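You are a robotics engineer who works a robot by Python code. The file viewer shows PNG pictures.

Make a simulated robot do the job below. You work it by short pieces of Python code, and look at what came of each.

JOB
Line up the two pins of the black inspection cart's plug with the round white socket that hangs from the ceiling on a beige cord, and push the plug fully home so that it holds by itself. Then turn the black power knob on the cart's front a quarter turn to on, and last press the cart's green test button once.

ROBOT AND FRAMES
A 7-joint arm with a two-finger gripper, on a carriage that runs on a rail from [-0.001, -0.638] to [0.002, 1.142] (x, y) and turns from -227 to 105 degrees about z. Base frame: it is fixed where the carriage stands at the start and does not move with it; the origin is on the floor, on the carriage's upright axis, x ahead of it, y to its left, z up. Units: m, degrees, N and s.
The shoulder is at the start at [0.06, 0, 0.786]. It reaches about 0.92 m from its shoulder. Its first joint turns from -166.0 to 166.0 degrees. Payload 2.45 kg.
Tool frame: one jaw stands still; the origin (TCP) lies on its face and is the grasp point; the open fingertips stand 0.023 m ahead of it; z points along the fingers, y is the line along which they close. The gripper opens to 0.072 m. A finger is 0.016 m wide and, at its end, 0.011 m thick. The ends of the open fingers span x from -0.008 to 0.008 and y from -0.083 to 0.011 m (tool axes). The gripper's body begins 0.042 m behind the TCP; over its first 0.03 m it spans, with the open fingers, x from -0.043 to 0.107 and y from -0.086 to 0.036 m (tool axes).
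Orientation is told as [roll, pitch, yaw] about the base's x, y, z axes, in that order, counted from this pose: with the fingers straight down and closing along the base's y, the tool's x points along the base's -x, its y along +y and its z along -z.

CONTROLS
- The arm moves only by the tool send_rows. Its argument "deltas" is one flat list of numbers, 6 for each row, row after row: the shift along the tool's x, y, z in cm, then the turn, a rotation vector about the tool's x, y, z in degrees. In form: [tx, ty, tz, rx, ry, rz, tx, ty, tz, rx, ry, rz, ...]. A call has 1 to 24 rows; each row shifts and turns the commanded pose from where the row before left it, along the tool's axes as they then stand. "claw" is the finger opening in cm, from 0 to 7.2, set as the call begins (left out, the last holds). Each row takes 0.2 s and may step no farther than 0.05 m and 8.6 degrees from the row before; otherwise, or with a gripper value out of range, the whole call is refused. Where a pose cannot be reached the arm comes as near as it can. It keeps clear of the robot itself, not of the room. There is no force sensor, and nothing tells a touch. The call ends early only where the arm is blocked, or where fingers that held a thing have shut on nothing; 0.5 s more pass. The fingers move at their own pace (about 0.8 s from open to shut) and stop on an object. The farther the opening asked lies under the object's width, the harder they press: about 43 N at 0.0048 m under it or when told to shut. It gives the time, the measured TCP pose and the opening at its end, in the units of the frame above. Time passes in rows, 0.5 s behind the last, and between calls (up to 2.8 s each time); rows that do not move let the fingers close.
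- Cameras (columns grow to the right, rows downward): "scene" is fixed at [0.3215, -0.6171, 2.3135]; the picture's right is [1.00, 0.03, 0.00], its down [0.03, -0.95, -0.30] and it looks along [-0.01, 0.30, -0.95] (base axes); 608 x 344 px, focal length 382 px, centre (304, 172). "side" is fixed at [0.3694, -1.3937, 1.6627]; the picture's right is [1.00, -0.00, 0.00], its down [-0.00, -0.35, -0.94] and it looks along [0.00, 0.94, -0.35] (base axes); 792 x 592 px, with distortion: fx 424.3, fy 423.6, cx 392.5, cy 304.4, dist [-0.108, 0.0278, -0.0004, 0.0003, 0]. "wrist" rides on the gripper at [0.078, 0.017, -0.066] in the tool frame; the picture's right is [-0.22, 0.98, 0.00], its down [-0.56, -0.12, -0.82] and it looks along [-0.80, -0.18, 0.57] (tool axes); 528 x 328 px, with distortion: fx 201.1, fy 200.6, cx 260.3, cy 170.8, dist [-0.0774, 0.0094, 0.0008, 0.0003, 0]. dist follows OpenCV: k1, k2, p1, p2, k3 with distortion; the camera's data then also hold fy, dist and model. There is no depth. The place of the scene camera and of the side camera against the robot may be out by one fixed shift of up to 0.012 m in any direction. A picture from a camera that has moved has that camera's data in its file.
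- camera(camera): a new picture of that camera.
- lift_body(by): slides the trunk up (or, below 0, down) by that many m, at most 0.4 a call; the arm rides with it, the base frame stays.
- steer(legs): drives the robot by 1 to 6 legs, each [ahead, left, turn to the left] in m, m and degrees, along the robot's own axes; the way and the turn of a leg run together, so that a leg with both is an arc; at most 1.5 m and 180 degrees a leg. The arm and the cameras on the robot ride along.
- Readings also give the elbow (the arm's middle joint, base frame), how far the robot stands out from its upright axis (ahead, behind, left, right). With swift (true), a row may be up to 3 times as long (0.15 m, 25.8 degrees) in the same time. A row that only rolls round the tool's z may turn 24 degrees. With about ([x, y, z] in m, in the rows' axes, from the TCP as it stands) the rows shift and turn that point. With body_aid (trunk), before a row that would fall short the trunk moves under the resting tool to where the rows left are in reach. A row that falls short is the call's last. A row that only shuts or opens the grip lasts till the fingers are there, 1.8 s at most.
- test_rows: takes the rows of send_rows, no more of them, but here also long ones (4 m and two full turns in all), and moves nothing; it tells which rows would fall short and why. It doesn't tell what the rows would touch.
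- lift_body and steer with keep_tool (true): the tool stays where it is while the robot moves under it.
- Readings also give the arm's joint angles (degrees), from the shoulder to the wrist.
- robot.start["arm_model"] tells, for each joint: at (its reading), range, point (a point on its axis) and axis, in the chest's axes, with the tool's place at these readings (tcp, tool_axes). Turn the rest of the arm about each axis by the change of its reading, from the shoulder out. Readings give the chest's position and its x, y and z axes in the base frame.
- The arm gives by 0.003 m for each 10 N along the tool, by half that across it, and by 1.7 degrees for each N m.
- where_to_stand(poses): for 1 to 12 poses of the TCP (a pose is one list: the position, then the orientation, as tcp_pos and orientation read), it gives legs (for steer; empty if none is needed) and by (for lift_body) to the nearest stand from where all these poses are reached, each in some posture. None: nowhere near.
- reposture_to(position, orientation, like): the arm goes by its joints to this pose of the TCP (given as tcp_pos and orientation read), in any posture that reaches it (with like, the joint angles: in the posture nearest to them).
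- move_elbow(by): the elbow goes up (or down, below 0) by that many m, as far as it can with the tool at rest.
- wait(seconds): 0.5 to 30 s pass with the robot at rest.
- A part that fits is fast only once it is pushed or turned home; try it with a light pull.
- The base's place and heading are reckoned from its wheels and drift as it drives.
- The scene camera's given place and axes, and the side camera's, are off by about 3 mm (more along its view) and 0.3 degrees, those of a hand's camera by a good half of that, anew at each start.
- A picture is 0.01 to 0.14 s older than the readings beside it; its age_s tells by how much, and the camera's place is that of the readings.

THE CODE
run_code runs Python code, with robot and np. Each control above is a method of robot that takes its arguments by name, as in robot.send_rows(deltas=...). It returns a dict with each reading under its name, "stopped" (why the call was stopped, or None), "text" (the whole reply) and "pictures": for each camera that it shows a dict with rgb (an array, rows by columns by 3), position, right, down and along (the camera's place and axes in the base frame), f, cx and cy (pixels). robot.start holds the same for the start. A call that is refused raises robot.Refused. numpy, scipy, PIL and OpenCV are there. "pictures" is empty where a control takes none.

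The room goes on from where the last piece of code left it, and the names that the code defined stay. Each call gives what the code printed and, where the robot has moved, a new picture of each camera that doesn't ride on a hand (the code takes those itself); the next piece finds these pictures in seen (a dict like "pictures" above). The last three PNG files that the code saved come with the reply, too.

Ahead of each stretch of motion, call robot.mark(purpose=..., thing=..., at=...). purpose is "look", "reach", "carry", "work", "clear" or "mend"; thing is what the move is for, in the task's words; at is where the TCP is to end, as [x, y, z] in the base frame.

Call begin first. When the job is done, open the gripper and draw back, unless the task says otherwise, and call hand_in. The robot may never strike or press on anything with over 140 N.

Request:
begin()

```text
The code runs in /workdir/runs/start0.
t: 0.0
tcp_pos: [0.34, -0.2727, 1.0006]
orientation: [0.0, 0.0, 0.1]
gripper_width: 0.0721
joint angles: [32.4, 3.7, -12.9, 94.4, -29.3, 98.5, -75.5]
elbow: [0.1052, -0.0411, 1.1942]
trunk travel left (down, up): [-0.269, 0.321]
robot x, y, heading: [0.0008, 0.0026, 0.0]
stands out: [0.397, 0.228, 1.352, 0.848]
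chest position: [-0.0008, -0.0006, 0.7867]
chest axes: [[1.0, 0.0, 0.0], [0.0, 1.0, 0.0], [0.0, 0.0, 1.0]]
at 0 s; pictures: scene, side
```

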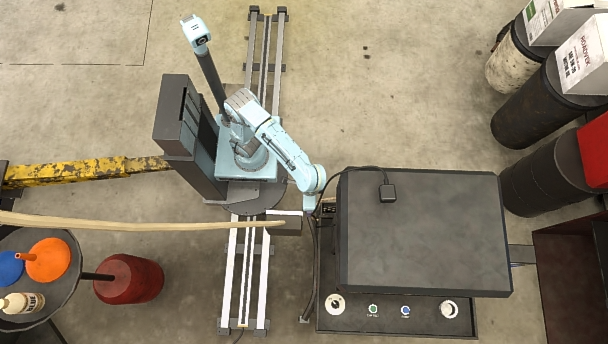

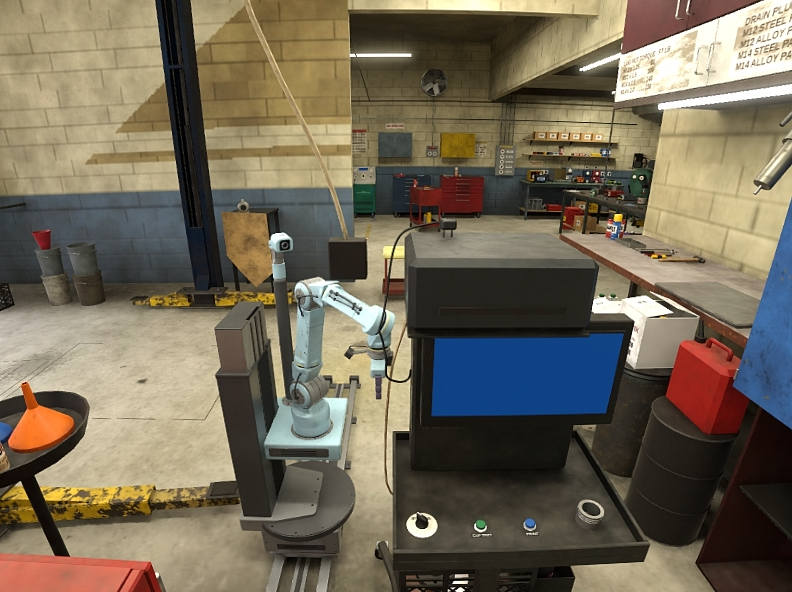

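```python
from PIL import Image
import cv2
s=robot.start
print({k:v for k,v in s.items() if k not in('pictures',)})
for n,p in s['pictures'].items():
    print(n,{k:v for k,v in p.items() if k!='rgb'})
w=robot.camera(camera='wrist')
print(w['text'])
pw=w['pictures']['wrist']
print({k:v for k,v in pw.items() if k!='rgb'})
def crop(p,box,sc,name):
    im=Image.fromarray(np.asarray(p['rgb']).astype(np.uint8)).crop(box)
    im=im.resize((int(im.width*sc),int(im.height*sc)),Image.BICUBIC); im.save(name)
crop(s['pictures']['side'],(300,190,500,340),6,'a.png')
crop(s['pictures']['scene'],(240,140,480,344),5,'b.png')
crop(pw,(0,0,528,328),2,'c.png')
```

```text
{'stopped': None, 'text': 't: 0.0\ntcp_pos: [0.34, -0.2727, 1.0006]\norientation: [0.0, 0.0, 0.1]\ngripper_width: 0.0721\njoint angles: [32.4, 3.7, -12.9, 94.4, -29.3, 98.5, -75.5]\nelbow: [0.1052, -0.0411, 1.1942]\ntrunk travel left (down, up): [-0.269, 0.321]\nrobot x, y, heading: [0.0008, 0.0026, 0.0]\nstands out: [0.397, 0.228, 1.352, 0.848]\nchest position: [-0.0008, -0.0006, 0.7867]\nchest axes: [[1.0, 0.0, 0.0], [0.0, 1.0, 0.0], [0.0, 0.0, 1.0]]', 't': 0.0, 'tcp_pos': [0.34, -0.2727, 1.0006], 'orientation': [0.0, 0.0, 0.1], 'gripper_width': 0.0721, 'joint angles': [32.4, 3.7, -12.9, 94.4, -29.3, 98.5, -75.5], 'elbow': [0.1052, -0.0411, 1.1942], 'trunk travel left (down, up)': [-0.269, 0.321], 'robot x, y, heading': [0.0008, 0.0026, 0.0], 'stands out': [0.397, 0.228, 1.352, 0.848], 'chest position': [-0.0008, -0.0006, 0.7867], 'chest axes': [[1.0, 0.0, 0.0], [0.0, 1.0, 0.0], [0.0, 0.0, 1.0]], 'arm_model': {'at': [32.4, 3.72, -12.86, 94.4, -29.29, 98.48, -75.48], 'range': [[-164.0, 164.0], [-84.0, 118.0], [-147.0, 147.0], [2.0, 147.0], [-164.0, 164.0], [-164.0, 164.0], [-172.0, 172.0]], 'point': [[0.06, 0.0, -0.1684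], [0.06, 0.0, 0.0], [0.0667, -0.0042, 0.1215], [0.1091, -0.0412, 0.4026], [0.1854, -0.1177, 0.426], [0.3388, -0.273, 0.3953], [0.3388, -0.273, 0.3253]], 'axis': [[0.0, 0.0, -1.0], [0.5358, 0.8443, 0.0], [0.0547, -0.0347, 0.9979], [0.71, 0.7041, -0.0144], [0.6958, -0.7045, -0.1396], [0.8383, 0.2171, -0.5002], [0.0, 0.0, -1.0]], 'slides': [False, False, False, False, False, False, False], 'tcp': [0.3388, -0.273, 0.2137], 'tool_axes': [[-1.0, 0.0, 0.0], [0.0, 1.0, -0.0001], [0.0, 0.0, -1.0]]}}
scene {'position': array([ 0.3215, -0.6171,  2.3135]), 'right': array([0.9994, 0.0346, 0.    ]), 'down': array([ 0.033 , -0.9529, -0.3015]), 'along': array([-0.0104,  0.3013, -0.9535]), 'f': 381.5, 'cx': 304.0, 'cy': 172.0, 'age_s': 0.103}
wrist {'position': array([ 0.2602, -0.2548,  1.066 ]), 'right': array([ 2.187e-01,  9.758e-01, -3.000e-04]), 'down': array([ 0.5601, -0.1253,  0.8189]), 'along': array([ 0.7991, -0.1793, -0.5739]), 'f': 201.1, 'cx': 260.3, 'cy': 170.8, 'fy': 200.6, 'dist': array([-0.0774,  0.0094,  0.0008,  0.0003,  0.    ]), 'model': 'radial', 'age_s': 0.078}
side {'position': array([ 0.3694, -1.3937,  1.6627]), 'right': array([ 1.   , -0.004,  0.   ]), 'down': array([-0.0014, -0.3526, -0.9358]), 'along': array([ 0.0037,  0.9357, -0.3527]), 'f': 424.3, 'cx': 392.5, 'cy': 304.4, 'fy': 423.6, 'dist': array([-0.108 ,  0.0278, -0.0004,  0.0003,  0.    ]), 'model': 'radial', 'age_s': 0.103}
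taken
{'position': array([ 0.2602, -0.2548,  1.066 ]), 'right': array([ 2.187e-01,  9.758e-01, -3.000e-04]), 'down': array([ 0.5601, -0.1253,  0.8189]), 'along': array([ 0.7991, -0.1793, -0.5739]), 'f': 201.1, 'cx': 260.3, 'cy': 170.8, 'fy': 200.6, 'dist': array([-0.0774,  0.0094,  0.0008,  0.0003,  0.    ]), 'model': 'radial', 'age_s': 0.078}
at 0 s; pictures: a.png, b.png, c.png
```

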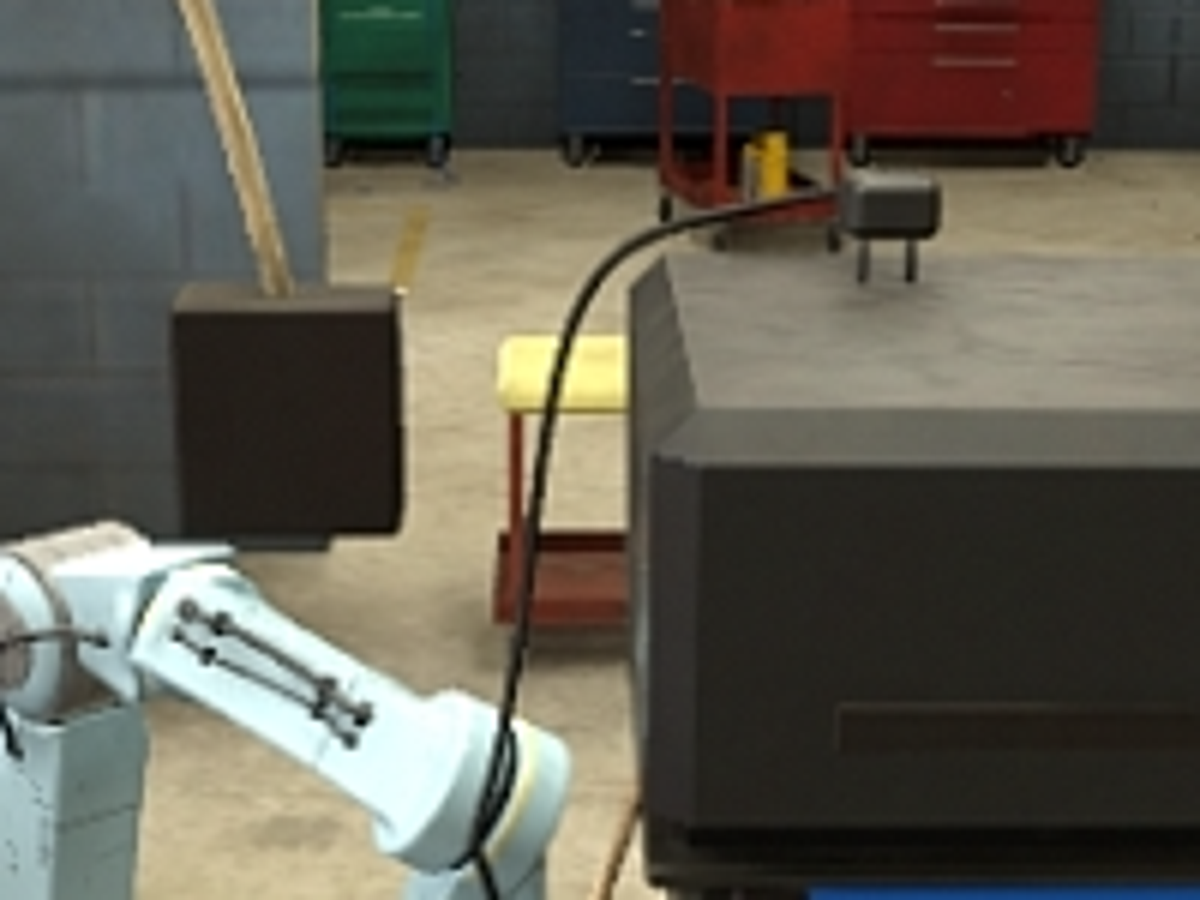

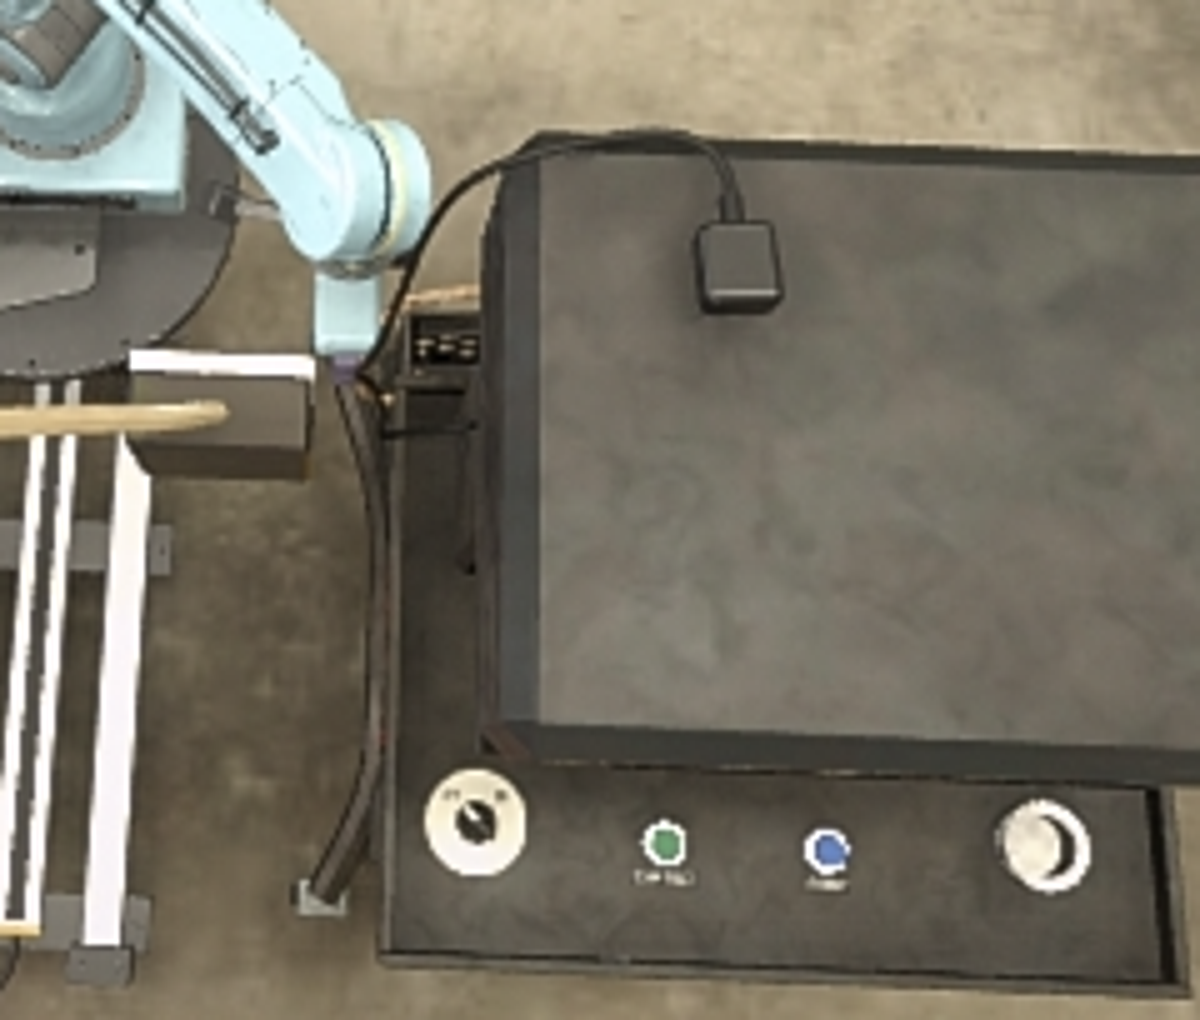

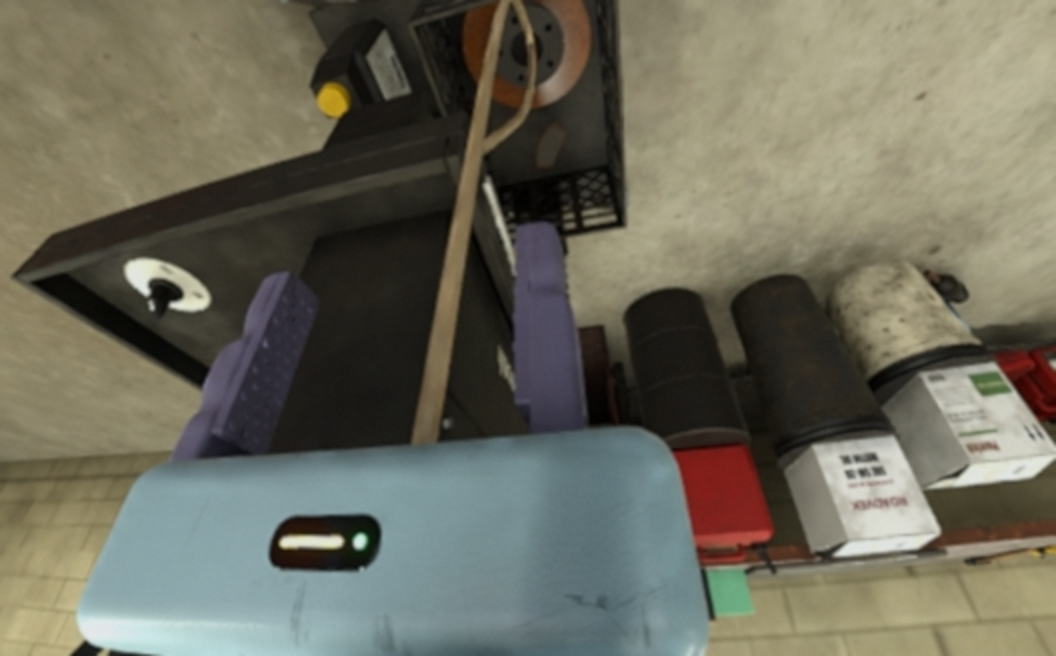

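```python
from scipy.spatial.transform import Rotation as Rot
from PIL import ImageDraw
def K(p): return np.array([[p['f'],0,p['cx']],[0,p.get('fy',p['f']),p['cy']],[0,0,1.]])
def D(p): return np.asarray(p.get('dist',np.zeros(5)),float)
def axes(p): return np.array([p['right'],p['down'],p['along']],float)
def ray(p,uv):
    n=cv2.undistortPointsIter(np.array([[uv]],float),K(p),D(p),None,None,(cv2.TERM_CRITERIA_COUNT|cv2.TERM_CRITERIA_EPS,100,1e-9))[0,0]
    d=axes(p).T@np.array([n[0],n[1],1.]); return np.array(p['position'],float),d/np.linalg.norm(d)
def proj(p,X):
    X=np.atleast_2d(np.array(X,float)); c=(X-np.array(p['position']))@axes(p).T
    return cv2.projectPoints(c,np.zeros(3),np.zeros(3),K(p),D(p))[0].reshape(-1,2)
def tri(*obs):
    A=np.zeros((3,3));b=np.zeros(3);rs=[ray(p,uv) for p,uv in obs]
    for o,d in rs:
        M=np.eye(3)-np.outer(d,d);A+=M;b+=M@o
    X=np.linalg.solve(A,b)
    return X.round(4),[round(float(np.linalg.norm(np.cross(X-o,d))),4) for o,d in rs]
def onplane(p,uv,ax,val):
    o,d=ray(p,uv); return (o+d*(val-o[ax])/d[ax]).round(4)
def zoom(p,box,sc,name,pts=(),gain=1.0,grid=10,gamma=1.0):
    a=np.asarray(p['rgb']).astype(float)/255
    a=(np.clip(a*gain,0,1)**gamma*255).astype(np.uint8)
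    im=Image.fromarray(a).crop(box); im=im.resize((im.width*sc,im.height*sc),Image.BICUBIC)
    d=ImageDraw.Draw(im)
    if grid:
        for u in range(-(-box[0]//grid)*grid,box[2],grid):
            x=(u-box[0]+.5)*sc; d.line([x,0,x,8],fill='yellow'); d.text((x+2,8),str(u),fill='yellow')
        for v in range(-(-box[1]//grid)*grid,box[3],grid):
            y=(v-box[1]+.5)*sc; d.line([0,y,8,y],fill='yellow'); d.text((10,y-5),str(v),fill='yellow')
    for u,v in pts:
        x=(u-box[0]+.5)*sc;y=(v-box[1]+.5)*sc; d.ellipse([x-2,y-2,x+2,y+2],fill='red')
    im.save(name)
S0=s['pictures']['scene'];D0=s['pictures']['side'];W0=pw
zoom(S0,(365,160,415,210),18,'a.png',gain=1.8,grid=5)
zoom(D0,(425,205,475,250),18,'b.png',gain=1.5,grid=5)
zoom(S0,(255,195,320,245),16,'c.png',gain=1.2,grid=5)
```

```text
at 0 s; pictures: a.png, b.png, c.png
```

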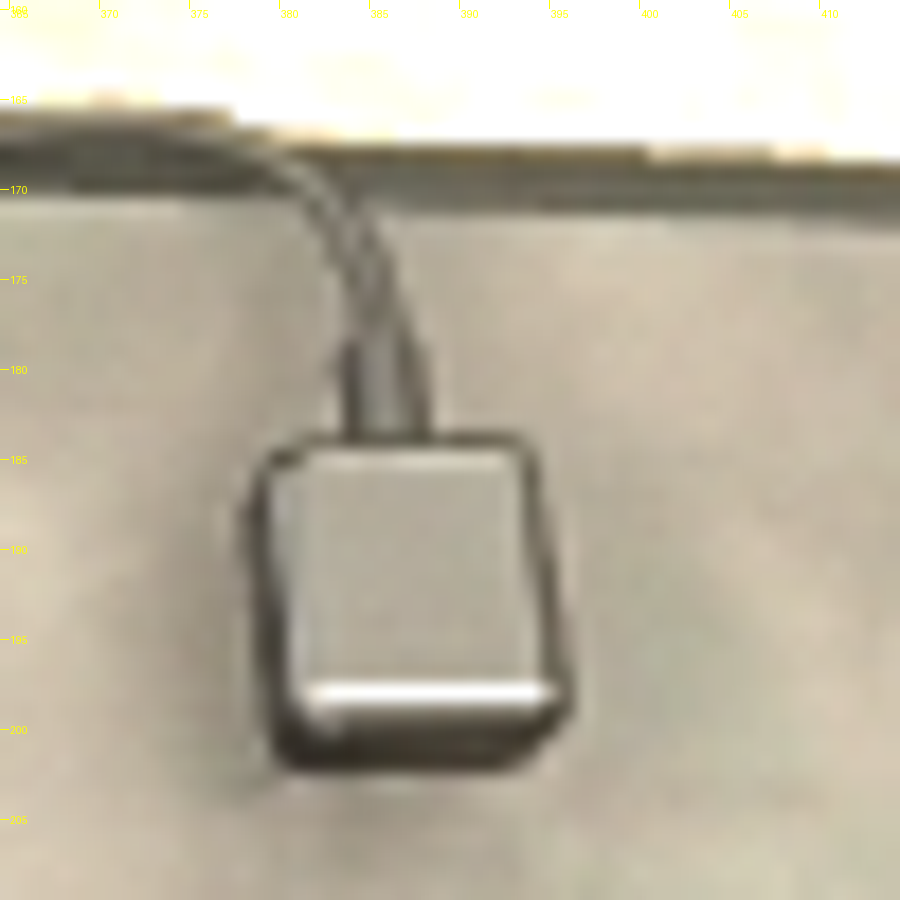

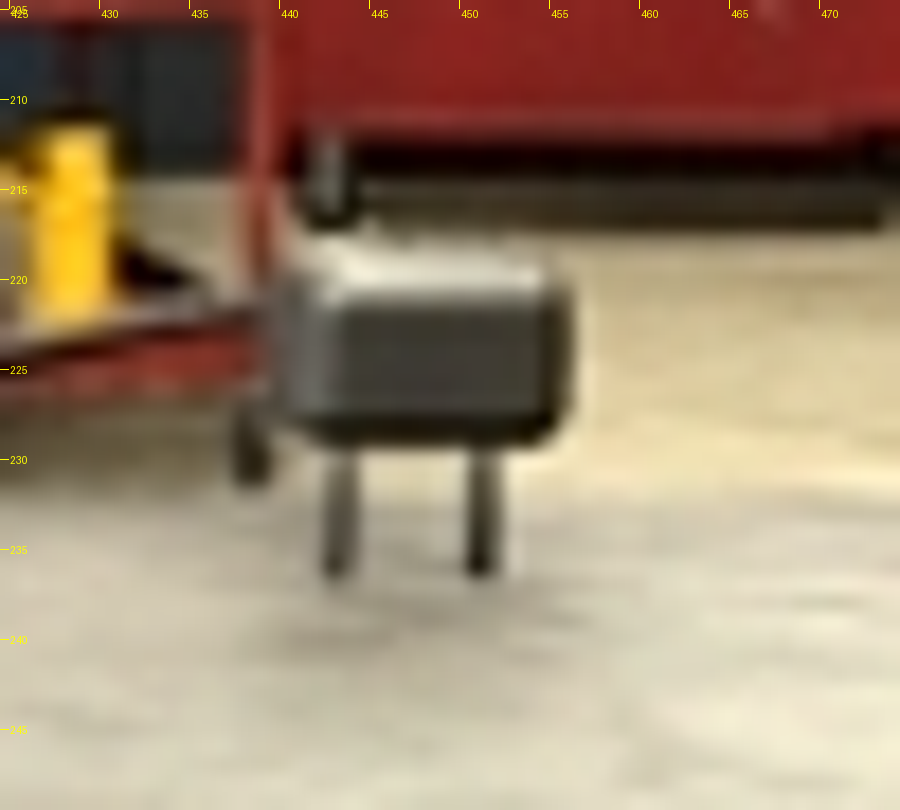

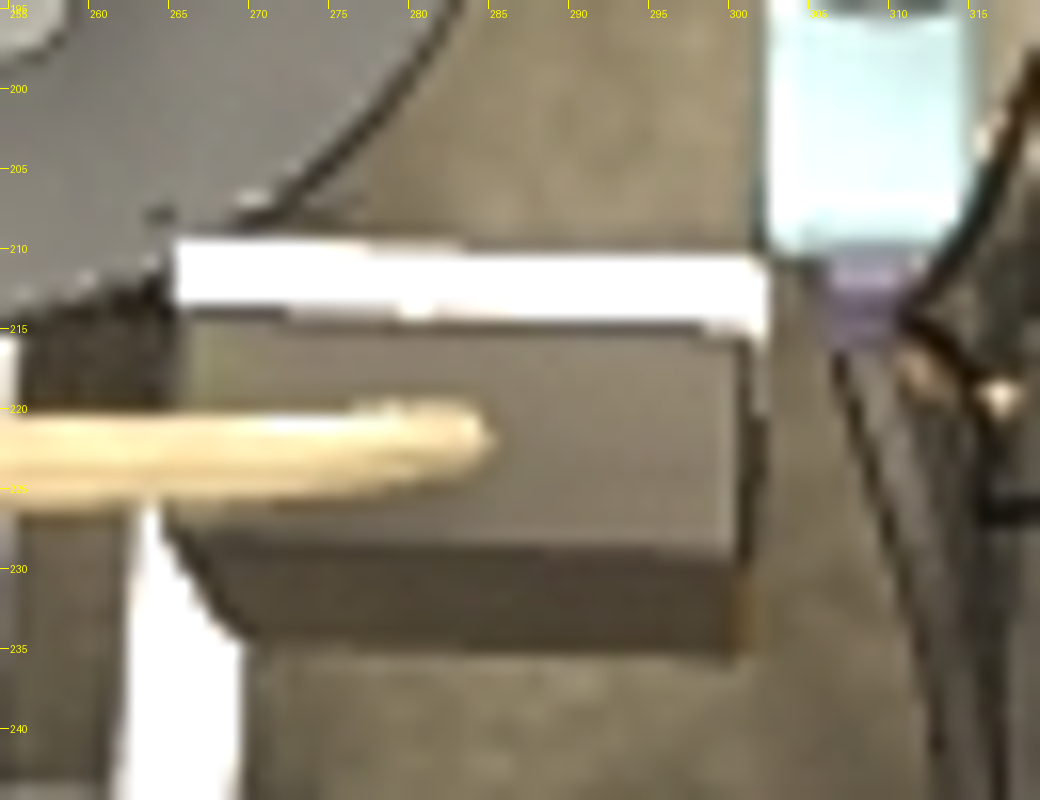

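```python
zoom(D0,(318,225,380,290),15,'a.png',gain=1.8,grid=5)
zoom(D0,(395,495,550,550),8,'b.png',gain=1.1,grid=10)
zoom(S0,(315,285,420,330),12,'c.png',gain=1.0,grid=5)
print('plug top front mid',tri((S0,(388.3,198)),(D0,(448.8,220.8))))
print('box top back L',tri((S0,(264.6,227.8)),(D0,(328.5,241.5))))
print('box top back R',tri((S0,(300.5,229.2)),(D0,(365,241.3))))
print('box bot back L',tri((S0,(269.5,234.8)),(D0,(329.5,279))))
print('box bot back R',tri((S0,(300.5,235.8)),(D0,(365.5,278.5))))
print('knob',tri((S0,(334.5,304)),(D0,(422,525))))
print('green',tri((S0,(372.5,308.5)),(D0,(481,524))))
print('cart top FL',tri((S0,(347.5,284)),(D0,(415.5,257.5))))
print('cart top BL',tri((S0,(347.5,170)),(D0,(410.5,232))))
```

```text
plug top front mid (array([ 0.5014, -0.4133,  1.4995]), [0.0021, 0.0021])
box top back L (array([ 0.2312, -0.4824,  1.4665]), [0.0021, 0.0021])
box top back R (array([ 0.3111, -0.4829,  1.4665]), [0.002, 0.002])
box bot back L (array([ 0.2324, -0.4859,  1.3816]), [0.0006, 0.0006])
box bot back R (array([ 0.3105, -0.4856,  1.3825]), [0.0021, 0.0021])
knob (array([ 0.4398, -0.6535,  0.8142]), [0.0036, 0.0036])
green (array([ 0.5791, -0.6643,  0.8265]), [0.0041, 0.0041])
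cart top FL (array([ 0.4157, -0.5962,  1.4589]), [0.0013, 0.0013])
cart top BL (array([ 0.4165, -0.3385,  1.4588]), [0.0022, 0.0022])
at 0 s; pictures: a.png, b.png, c.png
```

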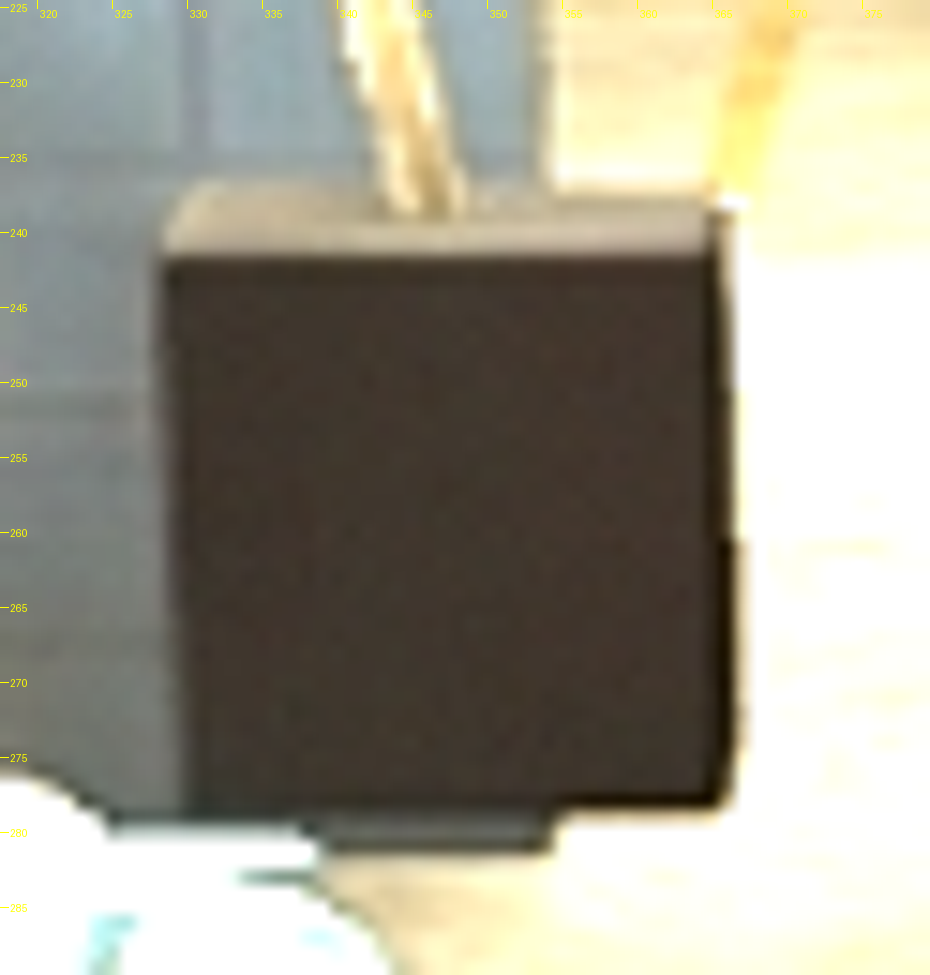

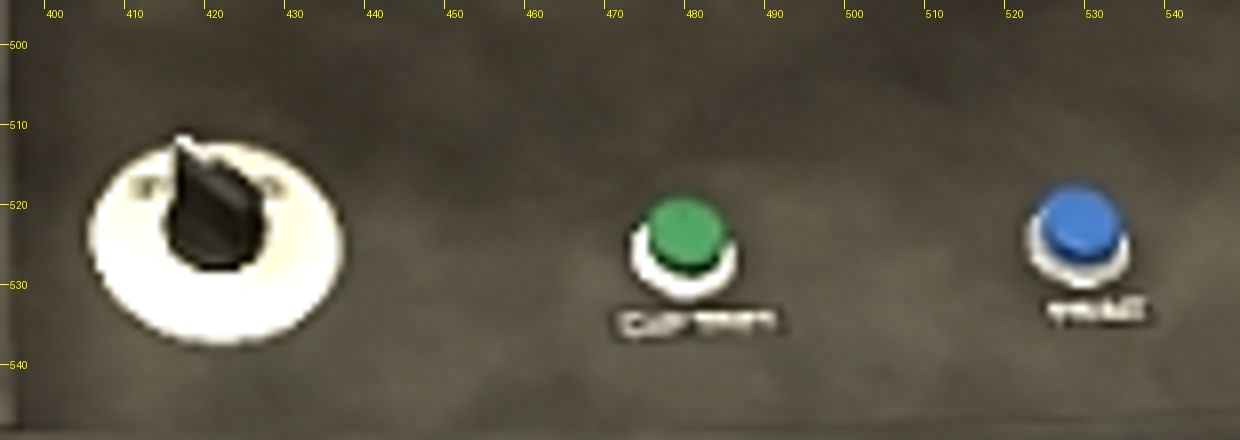

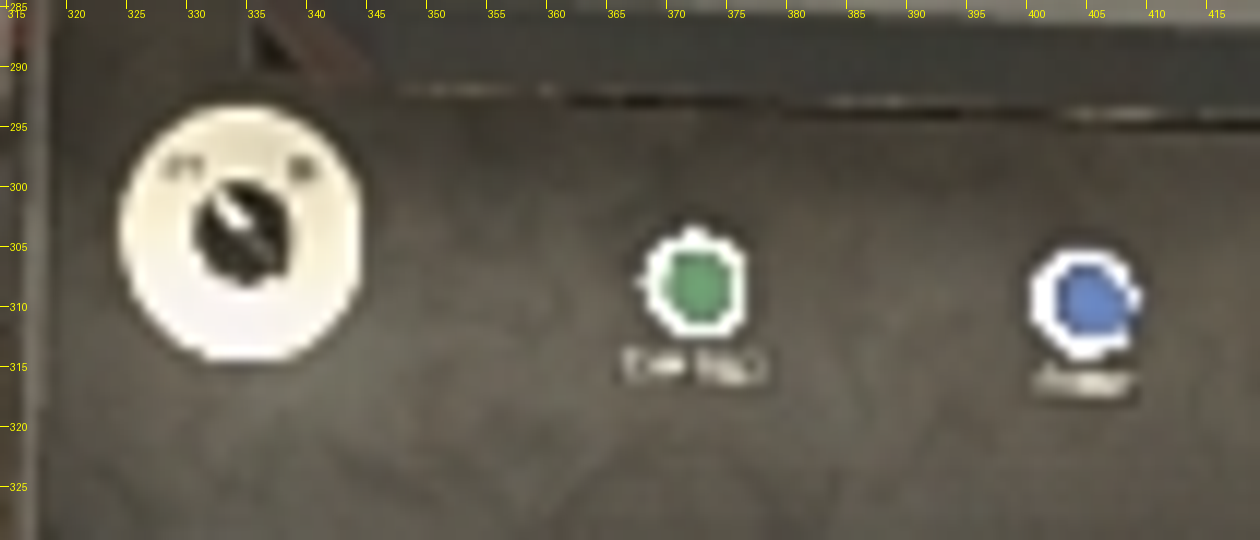

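```python
from scipy.optimize import least_squares
AM=s['arm_model']; q0=np.array(AM['at']); PT=np.array(AM['point']); AX=np.array(AM['axis']); AX/=np.linalg.norm(AX,axis=1)[:,None]
RG=np.array(AM['range'])
def fk(q,chest=(0,0,0.7867),head=0):
    R=Rot.from_euler('z',head,degrees=True).as_matrix(); t=np.array(chest,float); P=[]
    for i in range(7):
        P.append(R@PT[i]+t)
        Ri=Rot.from_rotvec(AX[i]*np.radians(q[i]-q0[i])).as_matrix()
        t=t+R@(PT[i]-Ri@PT[i]); R=R@Ri
    return R@np.array(AM['tcp'])+t, R@np.array(AM['tool_axes']).T, np.array(P)
R0=np.diag([-1.,1,-1])
def o2R(o): return Rot.from_euler('xyz',o,degrees=True).as_matrix()@R0
def R2o(R): return Rot.from_matrix(R@R0.T).as_euler('xyz',degrees=True)
def ik(p,R,chest,head,qi,w=1e-4):
    def f(q):
        a,B,_=fk(q,chest,head)
        return np.r_[(a-p),0.2*Rot.from_matrix(B@R.T).as_rotvec(),w*np.radians(q-qi)]
    r=least_squares(f,np.clip(qi,RG[:,0]+.1,RG[:,1]-.1),bounds=(RG[:,0],RG[:,1]),x_scale=30,max_nfev=80)
    return r.x,np.linalg.norm(r.fun[:6])
def Rzx(z,x):
    z=np.array(z,float);z/=np.linalg.norm(z);x=np.array(x,float);x-=z*(x@z);x/=np.linalg.norm(x)
    return np.c_[x,np.cross(z,x),z]
# plug outline
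for uv in [(379.3,184.3),(393.8,183.8),(395.8,198.3),(380.8,198.8),(385.9,183.8),(385.3,178)]:
    print(uv,onplane(S0,uv,2,1.498))
print('pins',onplane(D0,(443.1,236.6),1,-0.397),onplane(D0,(451.1,236.6),1,-0.396), 'body bottom',onplane(D0,(448.5,229.2),1,-0.412))
print('plate',[onplane(S0,uv,2,1.4665) for uv in [(265.4,209.3),(302.4,210.6),(265.4,213.6),(302.2,215)]])
zoom(D0,(370,290,660,590),4,'a.png',gain=1.8,grid=20)
zoom(S0,(140,0,360,240),5,'b.png',gain=1.2,grid=20)
import time
t=time.time()
for al in (0,15,25,35,45):
  for cy in (0,-0.1,-0.2,-0.3):
    a=np.radians(al)
    R=Rzx((0,-np.sin(a),-np.cos(a)),(0,-1,0.01))
    best=None
    for qi in ([30,30,0,60,0,90,0],[30,30,0,60,-60,120,-90],[30,30,0,60,60,-120,90]):
        q,e=ik(np.array([0.48,-0.39,1.503]),R,(0,cy,1.10),0,np.array(qi,float))
        if best is None or e<best[1]-1e-4: best=(q,e)
    print(al,cy,best[0].round(0),round(best[1],4))
print(time.time()-t)
```

```text
(379.3, 184.3) [ 0.4806 -0.3822  1.498 ]
(393.8, 183.8) [ 0.5128 -0.38    1.498 ]
(395.8, 198.3) [ 0.516  -0.4129  1.498 ]
(380.8, 198.8) [ 0.4831 -0.4152  1.498 ]
(385.9, 183.8) [ 0.4953 -0.3806  1.498 ]
(385.3, 178) [ 0.4943 -0.3672  1.498 ]
pins [ 0.4937 -0.397   1.4594] [ 0.5129 -0.396   1.4593] body bottom [ 0.5037 -0.412   1.48  ]
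plate [array([ 0.2282, -0.4408,  1.4665]), array([ 0.3118, -0.4409,  1.4665]), array([ 0.2288, -0.4506,  1.4665]), array([ 0.3117, -0.4509,  1.4665])]
0 0 [  58.   34.   54.   28.  -90.  141. -172.] 0.0778
0 -0.1 [  53.   29.   51.   34.  -90.  151. -172.] 0.0492
0 -0.2 [  45.   23.   45.   39.  -90.  160. -172.] 0.0277
0 -0.3 [  22.   18.   18.   42.  -81.  164. -172.] 0.0144
15 0 [  47.   41.   85.   12.  164. -164.  123.] 0.0471
15 -0.1 [  45.   26.   37.   35.  -90.  142. -172.] 0.0307
15 -0.2 [  32.   20.   27.   40.  -90.  151. -172.] 0.0147
15 -0.3 [  10.   17.    8.   43.  -90.  159. -172.] 0.007
25 0 [  44.   43.   99.   12.  139. -162.  118.] 0.0299
25 -0.1 [  38.   25.   27.   35.  -90.  137. -172.] 0.0157
25 -0.2 [  22.   20.   13.   41.  -90.  146. -172.] 0.003
25 -0.3 [ -10.   18.  -21.   44.  -82.  150. -171.] 0.0
35 0 [  42.   43.   94.   12.  125. -150.  106.] 0.0122
35 -0.1 [  24.   24.    0.   36.  -78.  128. -171.] 0.0
35 -0.2 [   7.   17.   -7.   48.  -80.  130. -162.] 0.0
35 -0.3 [ -11.   15.  -15.   51.  -87.  140. -160.] 0.0
45 0 [  32.   30.    1.   29.  -75.  113. -170.] 0.0
45 -0.1 [  24.   18.    6.   49.  -81.  113. -157.] 0.0
45 -0.2 [   5.   14.   -5.   57.  -85.  121. -152.] 0.0
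45 -0.3 [ -19.   14.  -20.   57.  -90.  132. -152.] 0.0
2.7711544036865234
at 0 s; pictures: a.png, b.png
```

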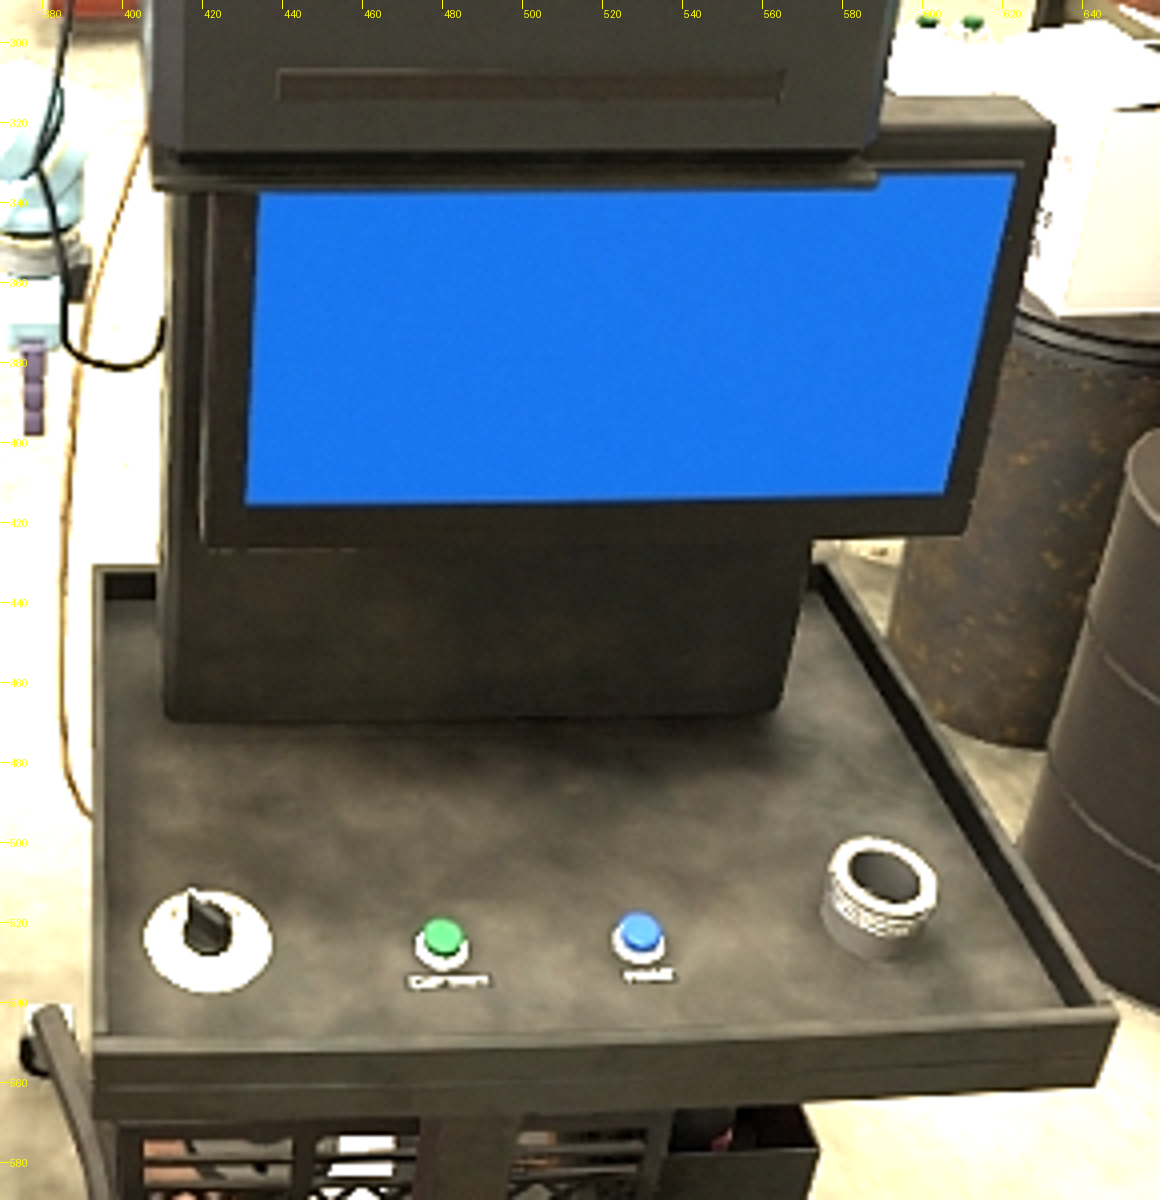

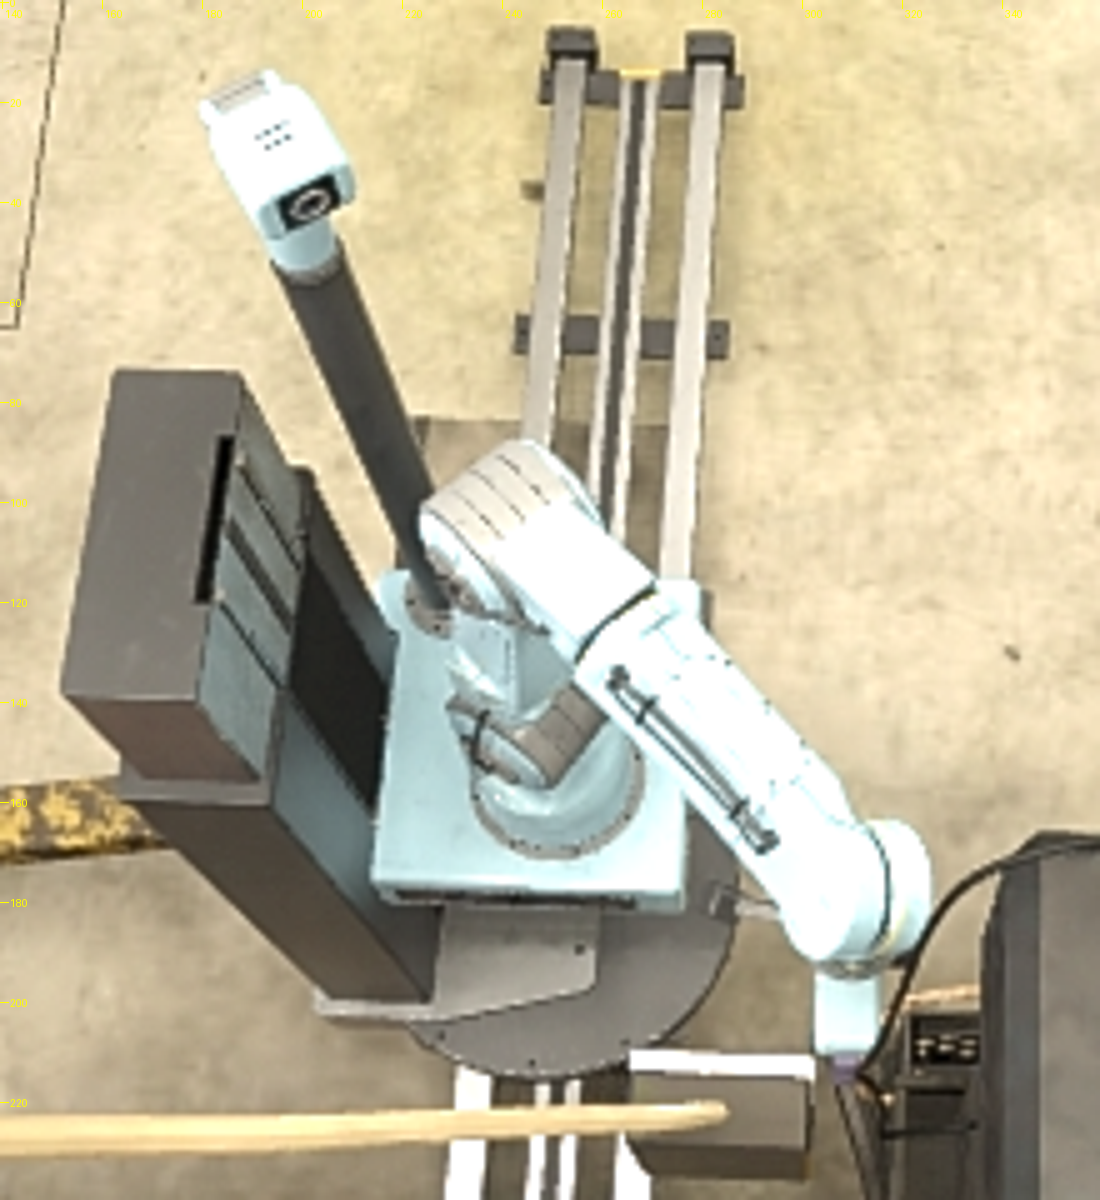

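```python
def dens(pts,n=20):
    pts=np.array(pts,float); return np.concatenate([np.linspace(a,b,n,endpoint=False) for a,b in zip(pts[:-1],pts[1:])])
sc=[(385.5,178),(382,170),(372,167),(360,168),(345,170),(333,177),(325,188),(318,203),(312,214),(315,219),(317,226),(334,225)]
sd=dens([(444,222),(440,222),(425,224),(410,228),(400,235),(393,250),(389,275),(385,305),(380,331),(384,345),(385,372),(397,381),(408,378),(410,369)])
for uv in sc:
    r=[(tri((S0,uv),(D0,tuple(v))),v) for v in sd]
    r.sort(key=lambda t:t[0][1][0]); print(uv,[(a[0][0].round(3).tolist(),a[0][1][0]) for a in r[:3]])
def poses(al):
    a=np.radians(al)
    Rg=Rot.from_euler('z',4,degrees=True).as_matrix()@Rzx((0,-np.sin(a),-np.cos(a)),(0,-1,0.01))
    Ri=Rzx((0,-np.cos(a),np.sin(a)),(0,0,1))
    return (np.array([0.48,-0.39,1.503]),Rg),(np.array([0.252,-0.42,1.414]),Ri)
for al in (35,40):
  for cy in (-0.1,-0.15,-0.2):
    (pg,Rg),(pi_,Ri)=poses(al)
    q,e=ik(pg,Rg,(0,cy,1.10),0,np.array([20,20,0,50,-80,120,-150.])); print(al,cy,'G',q.round(0),round(e,4),fk(q,(0,cy,1.1))[2][[3,5]].round(2).tolist())
    q2,e=ik(pg+[0,0,0.04],Rg,(0,cy,1.10),0,q); print('   lift',q2.round(0),round(e,4))
    for hz in (1.1,0.95):
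        q2,e=ik(pi_,Ri,(0,cy,hz),0,np.array([20,-20,0,120,-80,60,-60.])); print('   I',hz,q2.round(0),round(e,4),fk(q2,(0,cy,hz))[2][[3,5]].round(2).tolist())
(pg,Rg),(pi_,Ri)=poses(38)
print(robot.where_to_stand(poses=[list(pg)+list(R2o(Rg)),list(pg+[0,0,.04])+list(R2o(Rg)),list(pi_)+list(R2o(Ri))])['text'])
```

```text
(385.5, 178) [([0.497, -0.364, 1.489], 0.0001), ([0.497, -0.364, 1.489], 0.0002), ([0.496, -0.364, 1.489], 0.0003)]
(382, 170) [([0.49, -0.344, 1.485], 0.0004), ([0.491, -0.344, 1.485], 0.0005), ([0.491, -0.344, 1.485], 0.0008)]
(372, 167) [([0.468, -0.336, 1.481], 0.0002), ([0.469, -0.336, 1.481], 0.0007), ([0.467, -0.336, 1.481], 0.0012)]
(360, 168) [([0.441, -0.338, 1.476], 0.0001), ([0.44, -0.338, 1.475], 0.0009), ([0.442, -0.338, 1.476], 0.001)]
(345, 170) [([0.408, -0.34, 1.463], 0.0003), ([0.408, -0.34, 1.462], 0.0004), ([0.409, -0.34, 1.464], 0.0009)]
(333, 177) [([0.415, -0.204, 0.958], 0.0001), ([0.382, -0.349, 1.433], 0.0002), ([0.382, -0.348, 1.431], 0.0003)]
(325, 188) [([0.367, -0.359, 1.366], 0.0), ([0.366, -0.358, 1.362], 0.0003), ([0.367, -0.36, 1.369], 0.0004)]
(318, 203) [([0.359, -0.325, 1.046], 0.0), ([0.352, -0.376, 1.267], 0.0001), ([0.353, -0.377, 1.271], 0.0003)]
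(312, 214) [([0.339, -0.397, 1.214], 0.0019), ([0.34, -0.397, 1.212], 0.0022), ([0.34, -0.398, 1.218], 0.0023)]
(315, 219) [([0.346, -0.418, 1.244], 0.0), ([0.347, -0.409, 1.198], 0.0), ([0.347, -0.409, 1.2], 0.0002)]
(317, 226) [([0.351, -0.443, 1.279], 0.0), ([0.351, -0.444, 1.283], 0.0003), ([0.356, -0.413, 1.1], 0.0003)]
(334, 225) [([0.412, -0.404, 1.078], 0.0), ([0.384, -0.471, 1.464], 0.0001), ([0.384, -0.471, 1.466], 0.0004)]
35 -0.1 G [  29.   22.    9.   39.  -79.  125. -170.] 0.0 [[0.23, -0.18, 1.46], [0.47, -0.29, 1.65]]
   lift [  33.   23.   22.   34.  -90.  128. -172.] 0.0198
   I 1.1 [ 135.  -34.   68.  139. -164.   76.  -21.] 0.0041 [[0.24, 0.03, 1.44], [0.26, -0.27, 1.31]]
   I 0.95 [  90.  -20.   35.  119. -156.   65.  -54.] 0.0 [[0.08, 0.01, 1.34], [0.25, -0.27, 1.31]]
35 -0.15 G [  22.   18.    7.   46.  -79.  125. -165.] 0.0 [[0.21, -0.21, 1.47], [0.47, -0.29, 1.65]]
   lift [  25.   20.   14.   36.  -90.  133. -172.] 0.0138
   I 1.1 [  99.  -20.   53.  144. -164.   95.  -51.] 0.0 [[0.11, -0.04, 1.49], [0.25, -0.27, 1.31]]
   I 0.95 [  78.  -24.   29.  122. -151.   68.  -63.] 0.0 [[0.05, -0.02, 1.33], [0.25, -0.27, 1.31]]
35 -0.2 G [  14.   15.    3.   50.  -81.  127. -162.] 0.0 [[0.2, -0.23, 1.48], [0.47, -0.29, 1.65]]
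   lift [  14.   18.    5.   38.  -90.  137. -172.] 0.0099
   I 1.1 [  77.  -21.   43.  147. -159.  102.  -63.] 0.0 [[0.06, -0.08, 1.49], [0.25, -0.27, 1.31]]
   I 0.95 [  81.  -32.   33.  124. -144.   63.  -63.] 0.0 [[0.05, -0.01, 1.31], [0.25, -0.27, 1.31]]
40 -0.1 G [  25.   19.    4.   46.  -75.  115. -163.] 0.0 [[0.21, -0.17, 1.47], [0.47, -0.27, 1.64]]
   lift [  30.   23.   17.   34.  -90.  126. -172.] 0.0103
   I 1.1 [ 144.  -43.   71.  139. -164.   76.  -10.] 0.0084 [[0.3, 0.03, 1.41], [0.26, -0.28, 1.3]]
   I 0.95 [  92.  -18.   36.  120. -164.   72.  -53.] 0.0 [[0.09, -0.0, 1.35], [0.25, -0.28, 1.3]]
40 -0.15 G [  19.   16.    3.   51.  -78.  117. -159.] 0.0 [[0.2, -0.19, 1.48], [0.47, -0.27, 1.64]]
   lift [  21.   20.    9.   36.  -90.  130. -172.] 0.0049
   I 1.1 [ 129.  -41.   64.  144. -164.   79.  -19.] 0.0009 [[0.25, 0.02, 1.42], [0.25, -0.28, 1.3]]
   I 0.95 [  82.  -23.   31.  124. -159.   74.  -59.] 0.0 [[0.06, -0.02, 1.34], [0.25, -0.28, 1.3]]
40 -0.2 G [  13.   14.    4.   55.  -82.  122. -156.] 0.0 [[0.19, -0.23, 1.49], [0.47, -0.27, 1.64]]
   lift [   9.   19.   -1.   39.  -90.  135. -172.] 0.0017
   I 1.1 [  88.  -21.   51.  147. -164.  106.  -60.] 0.0037 [[0.09, -0.07, 1.49], [0.26, -0.28, 1.3]]
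   I 0.95 [  85.  -31.   35.  126. -152.   68.  -58.] 0.0 [[0.07, -0.01, 1.31], [0.25, -0.28, 1.3]]
legs: None
by: None
at 0 s; pictures: scene, side
```

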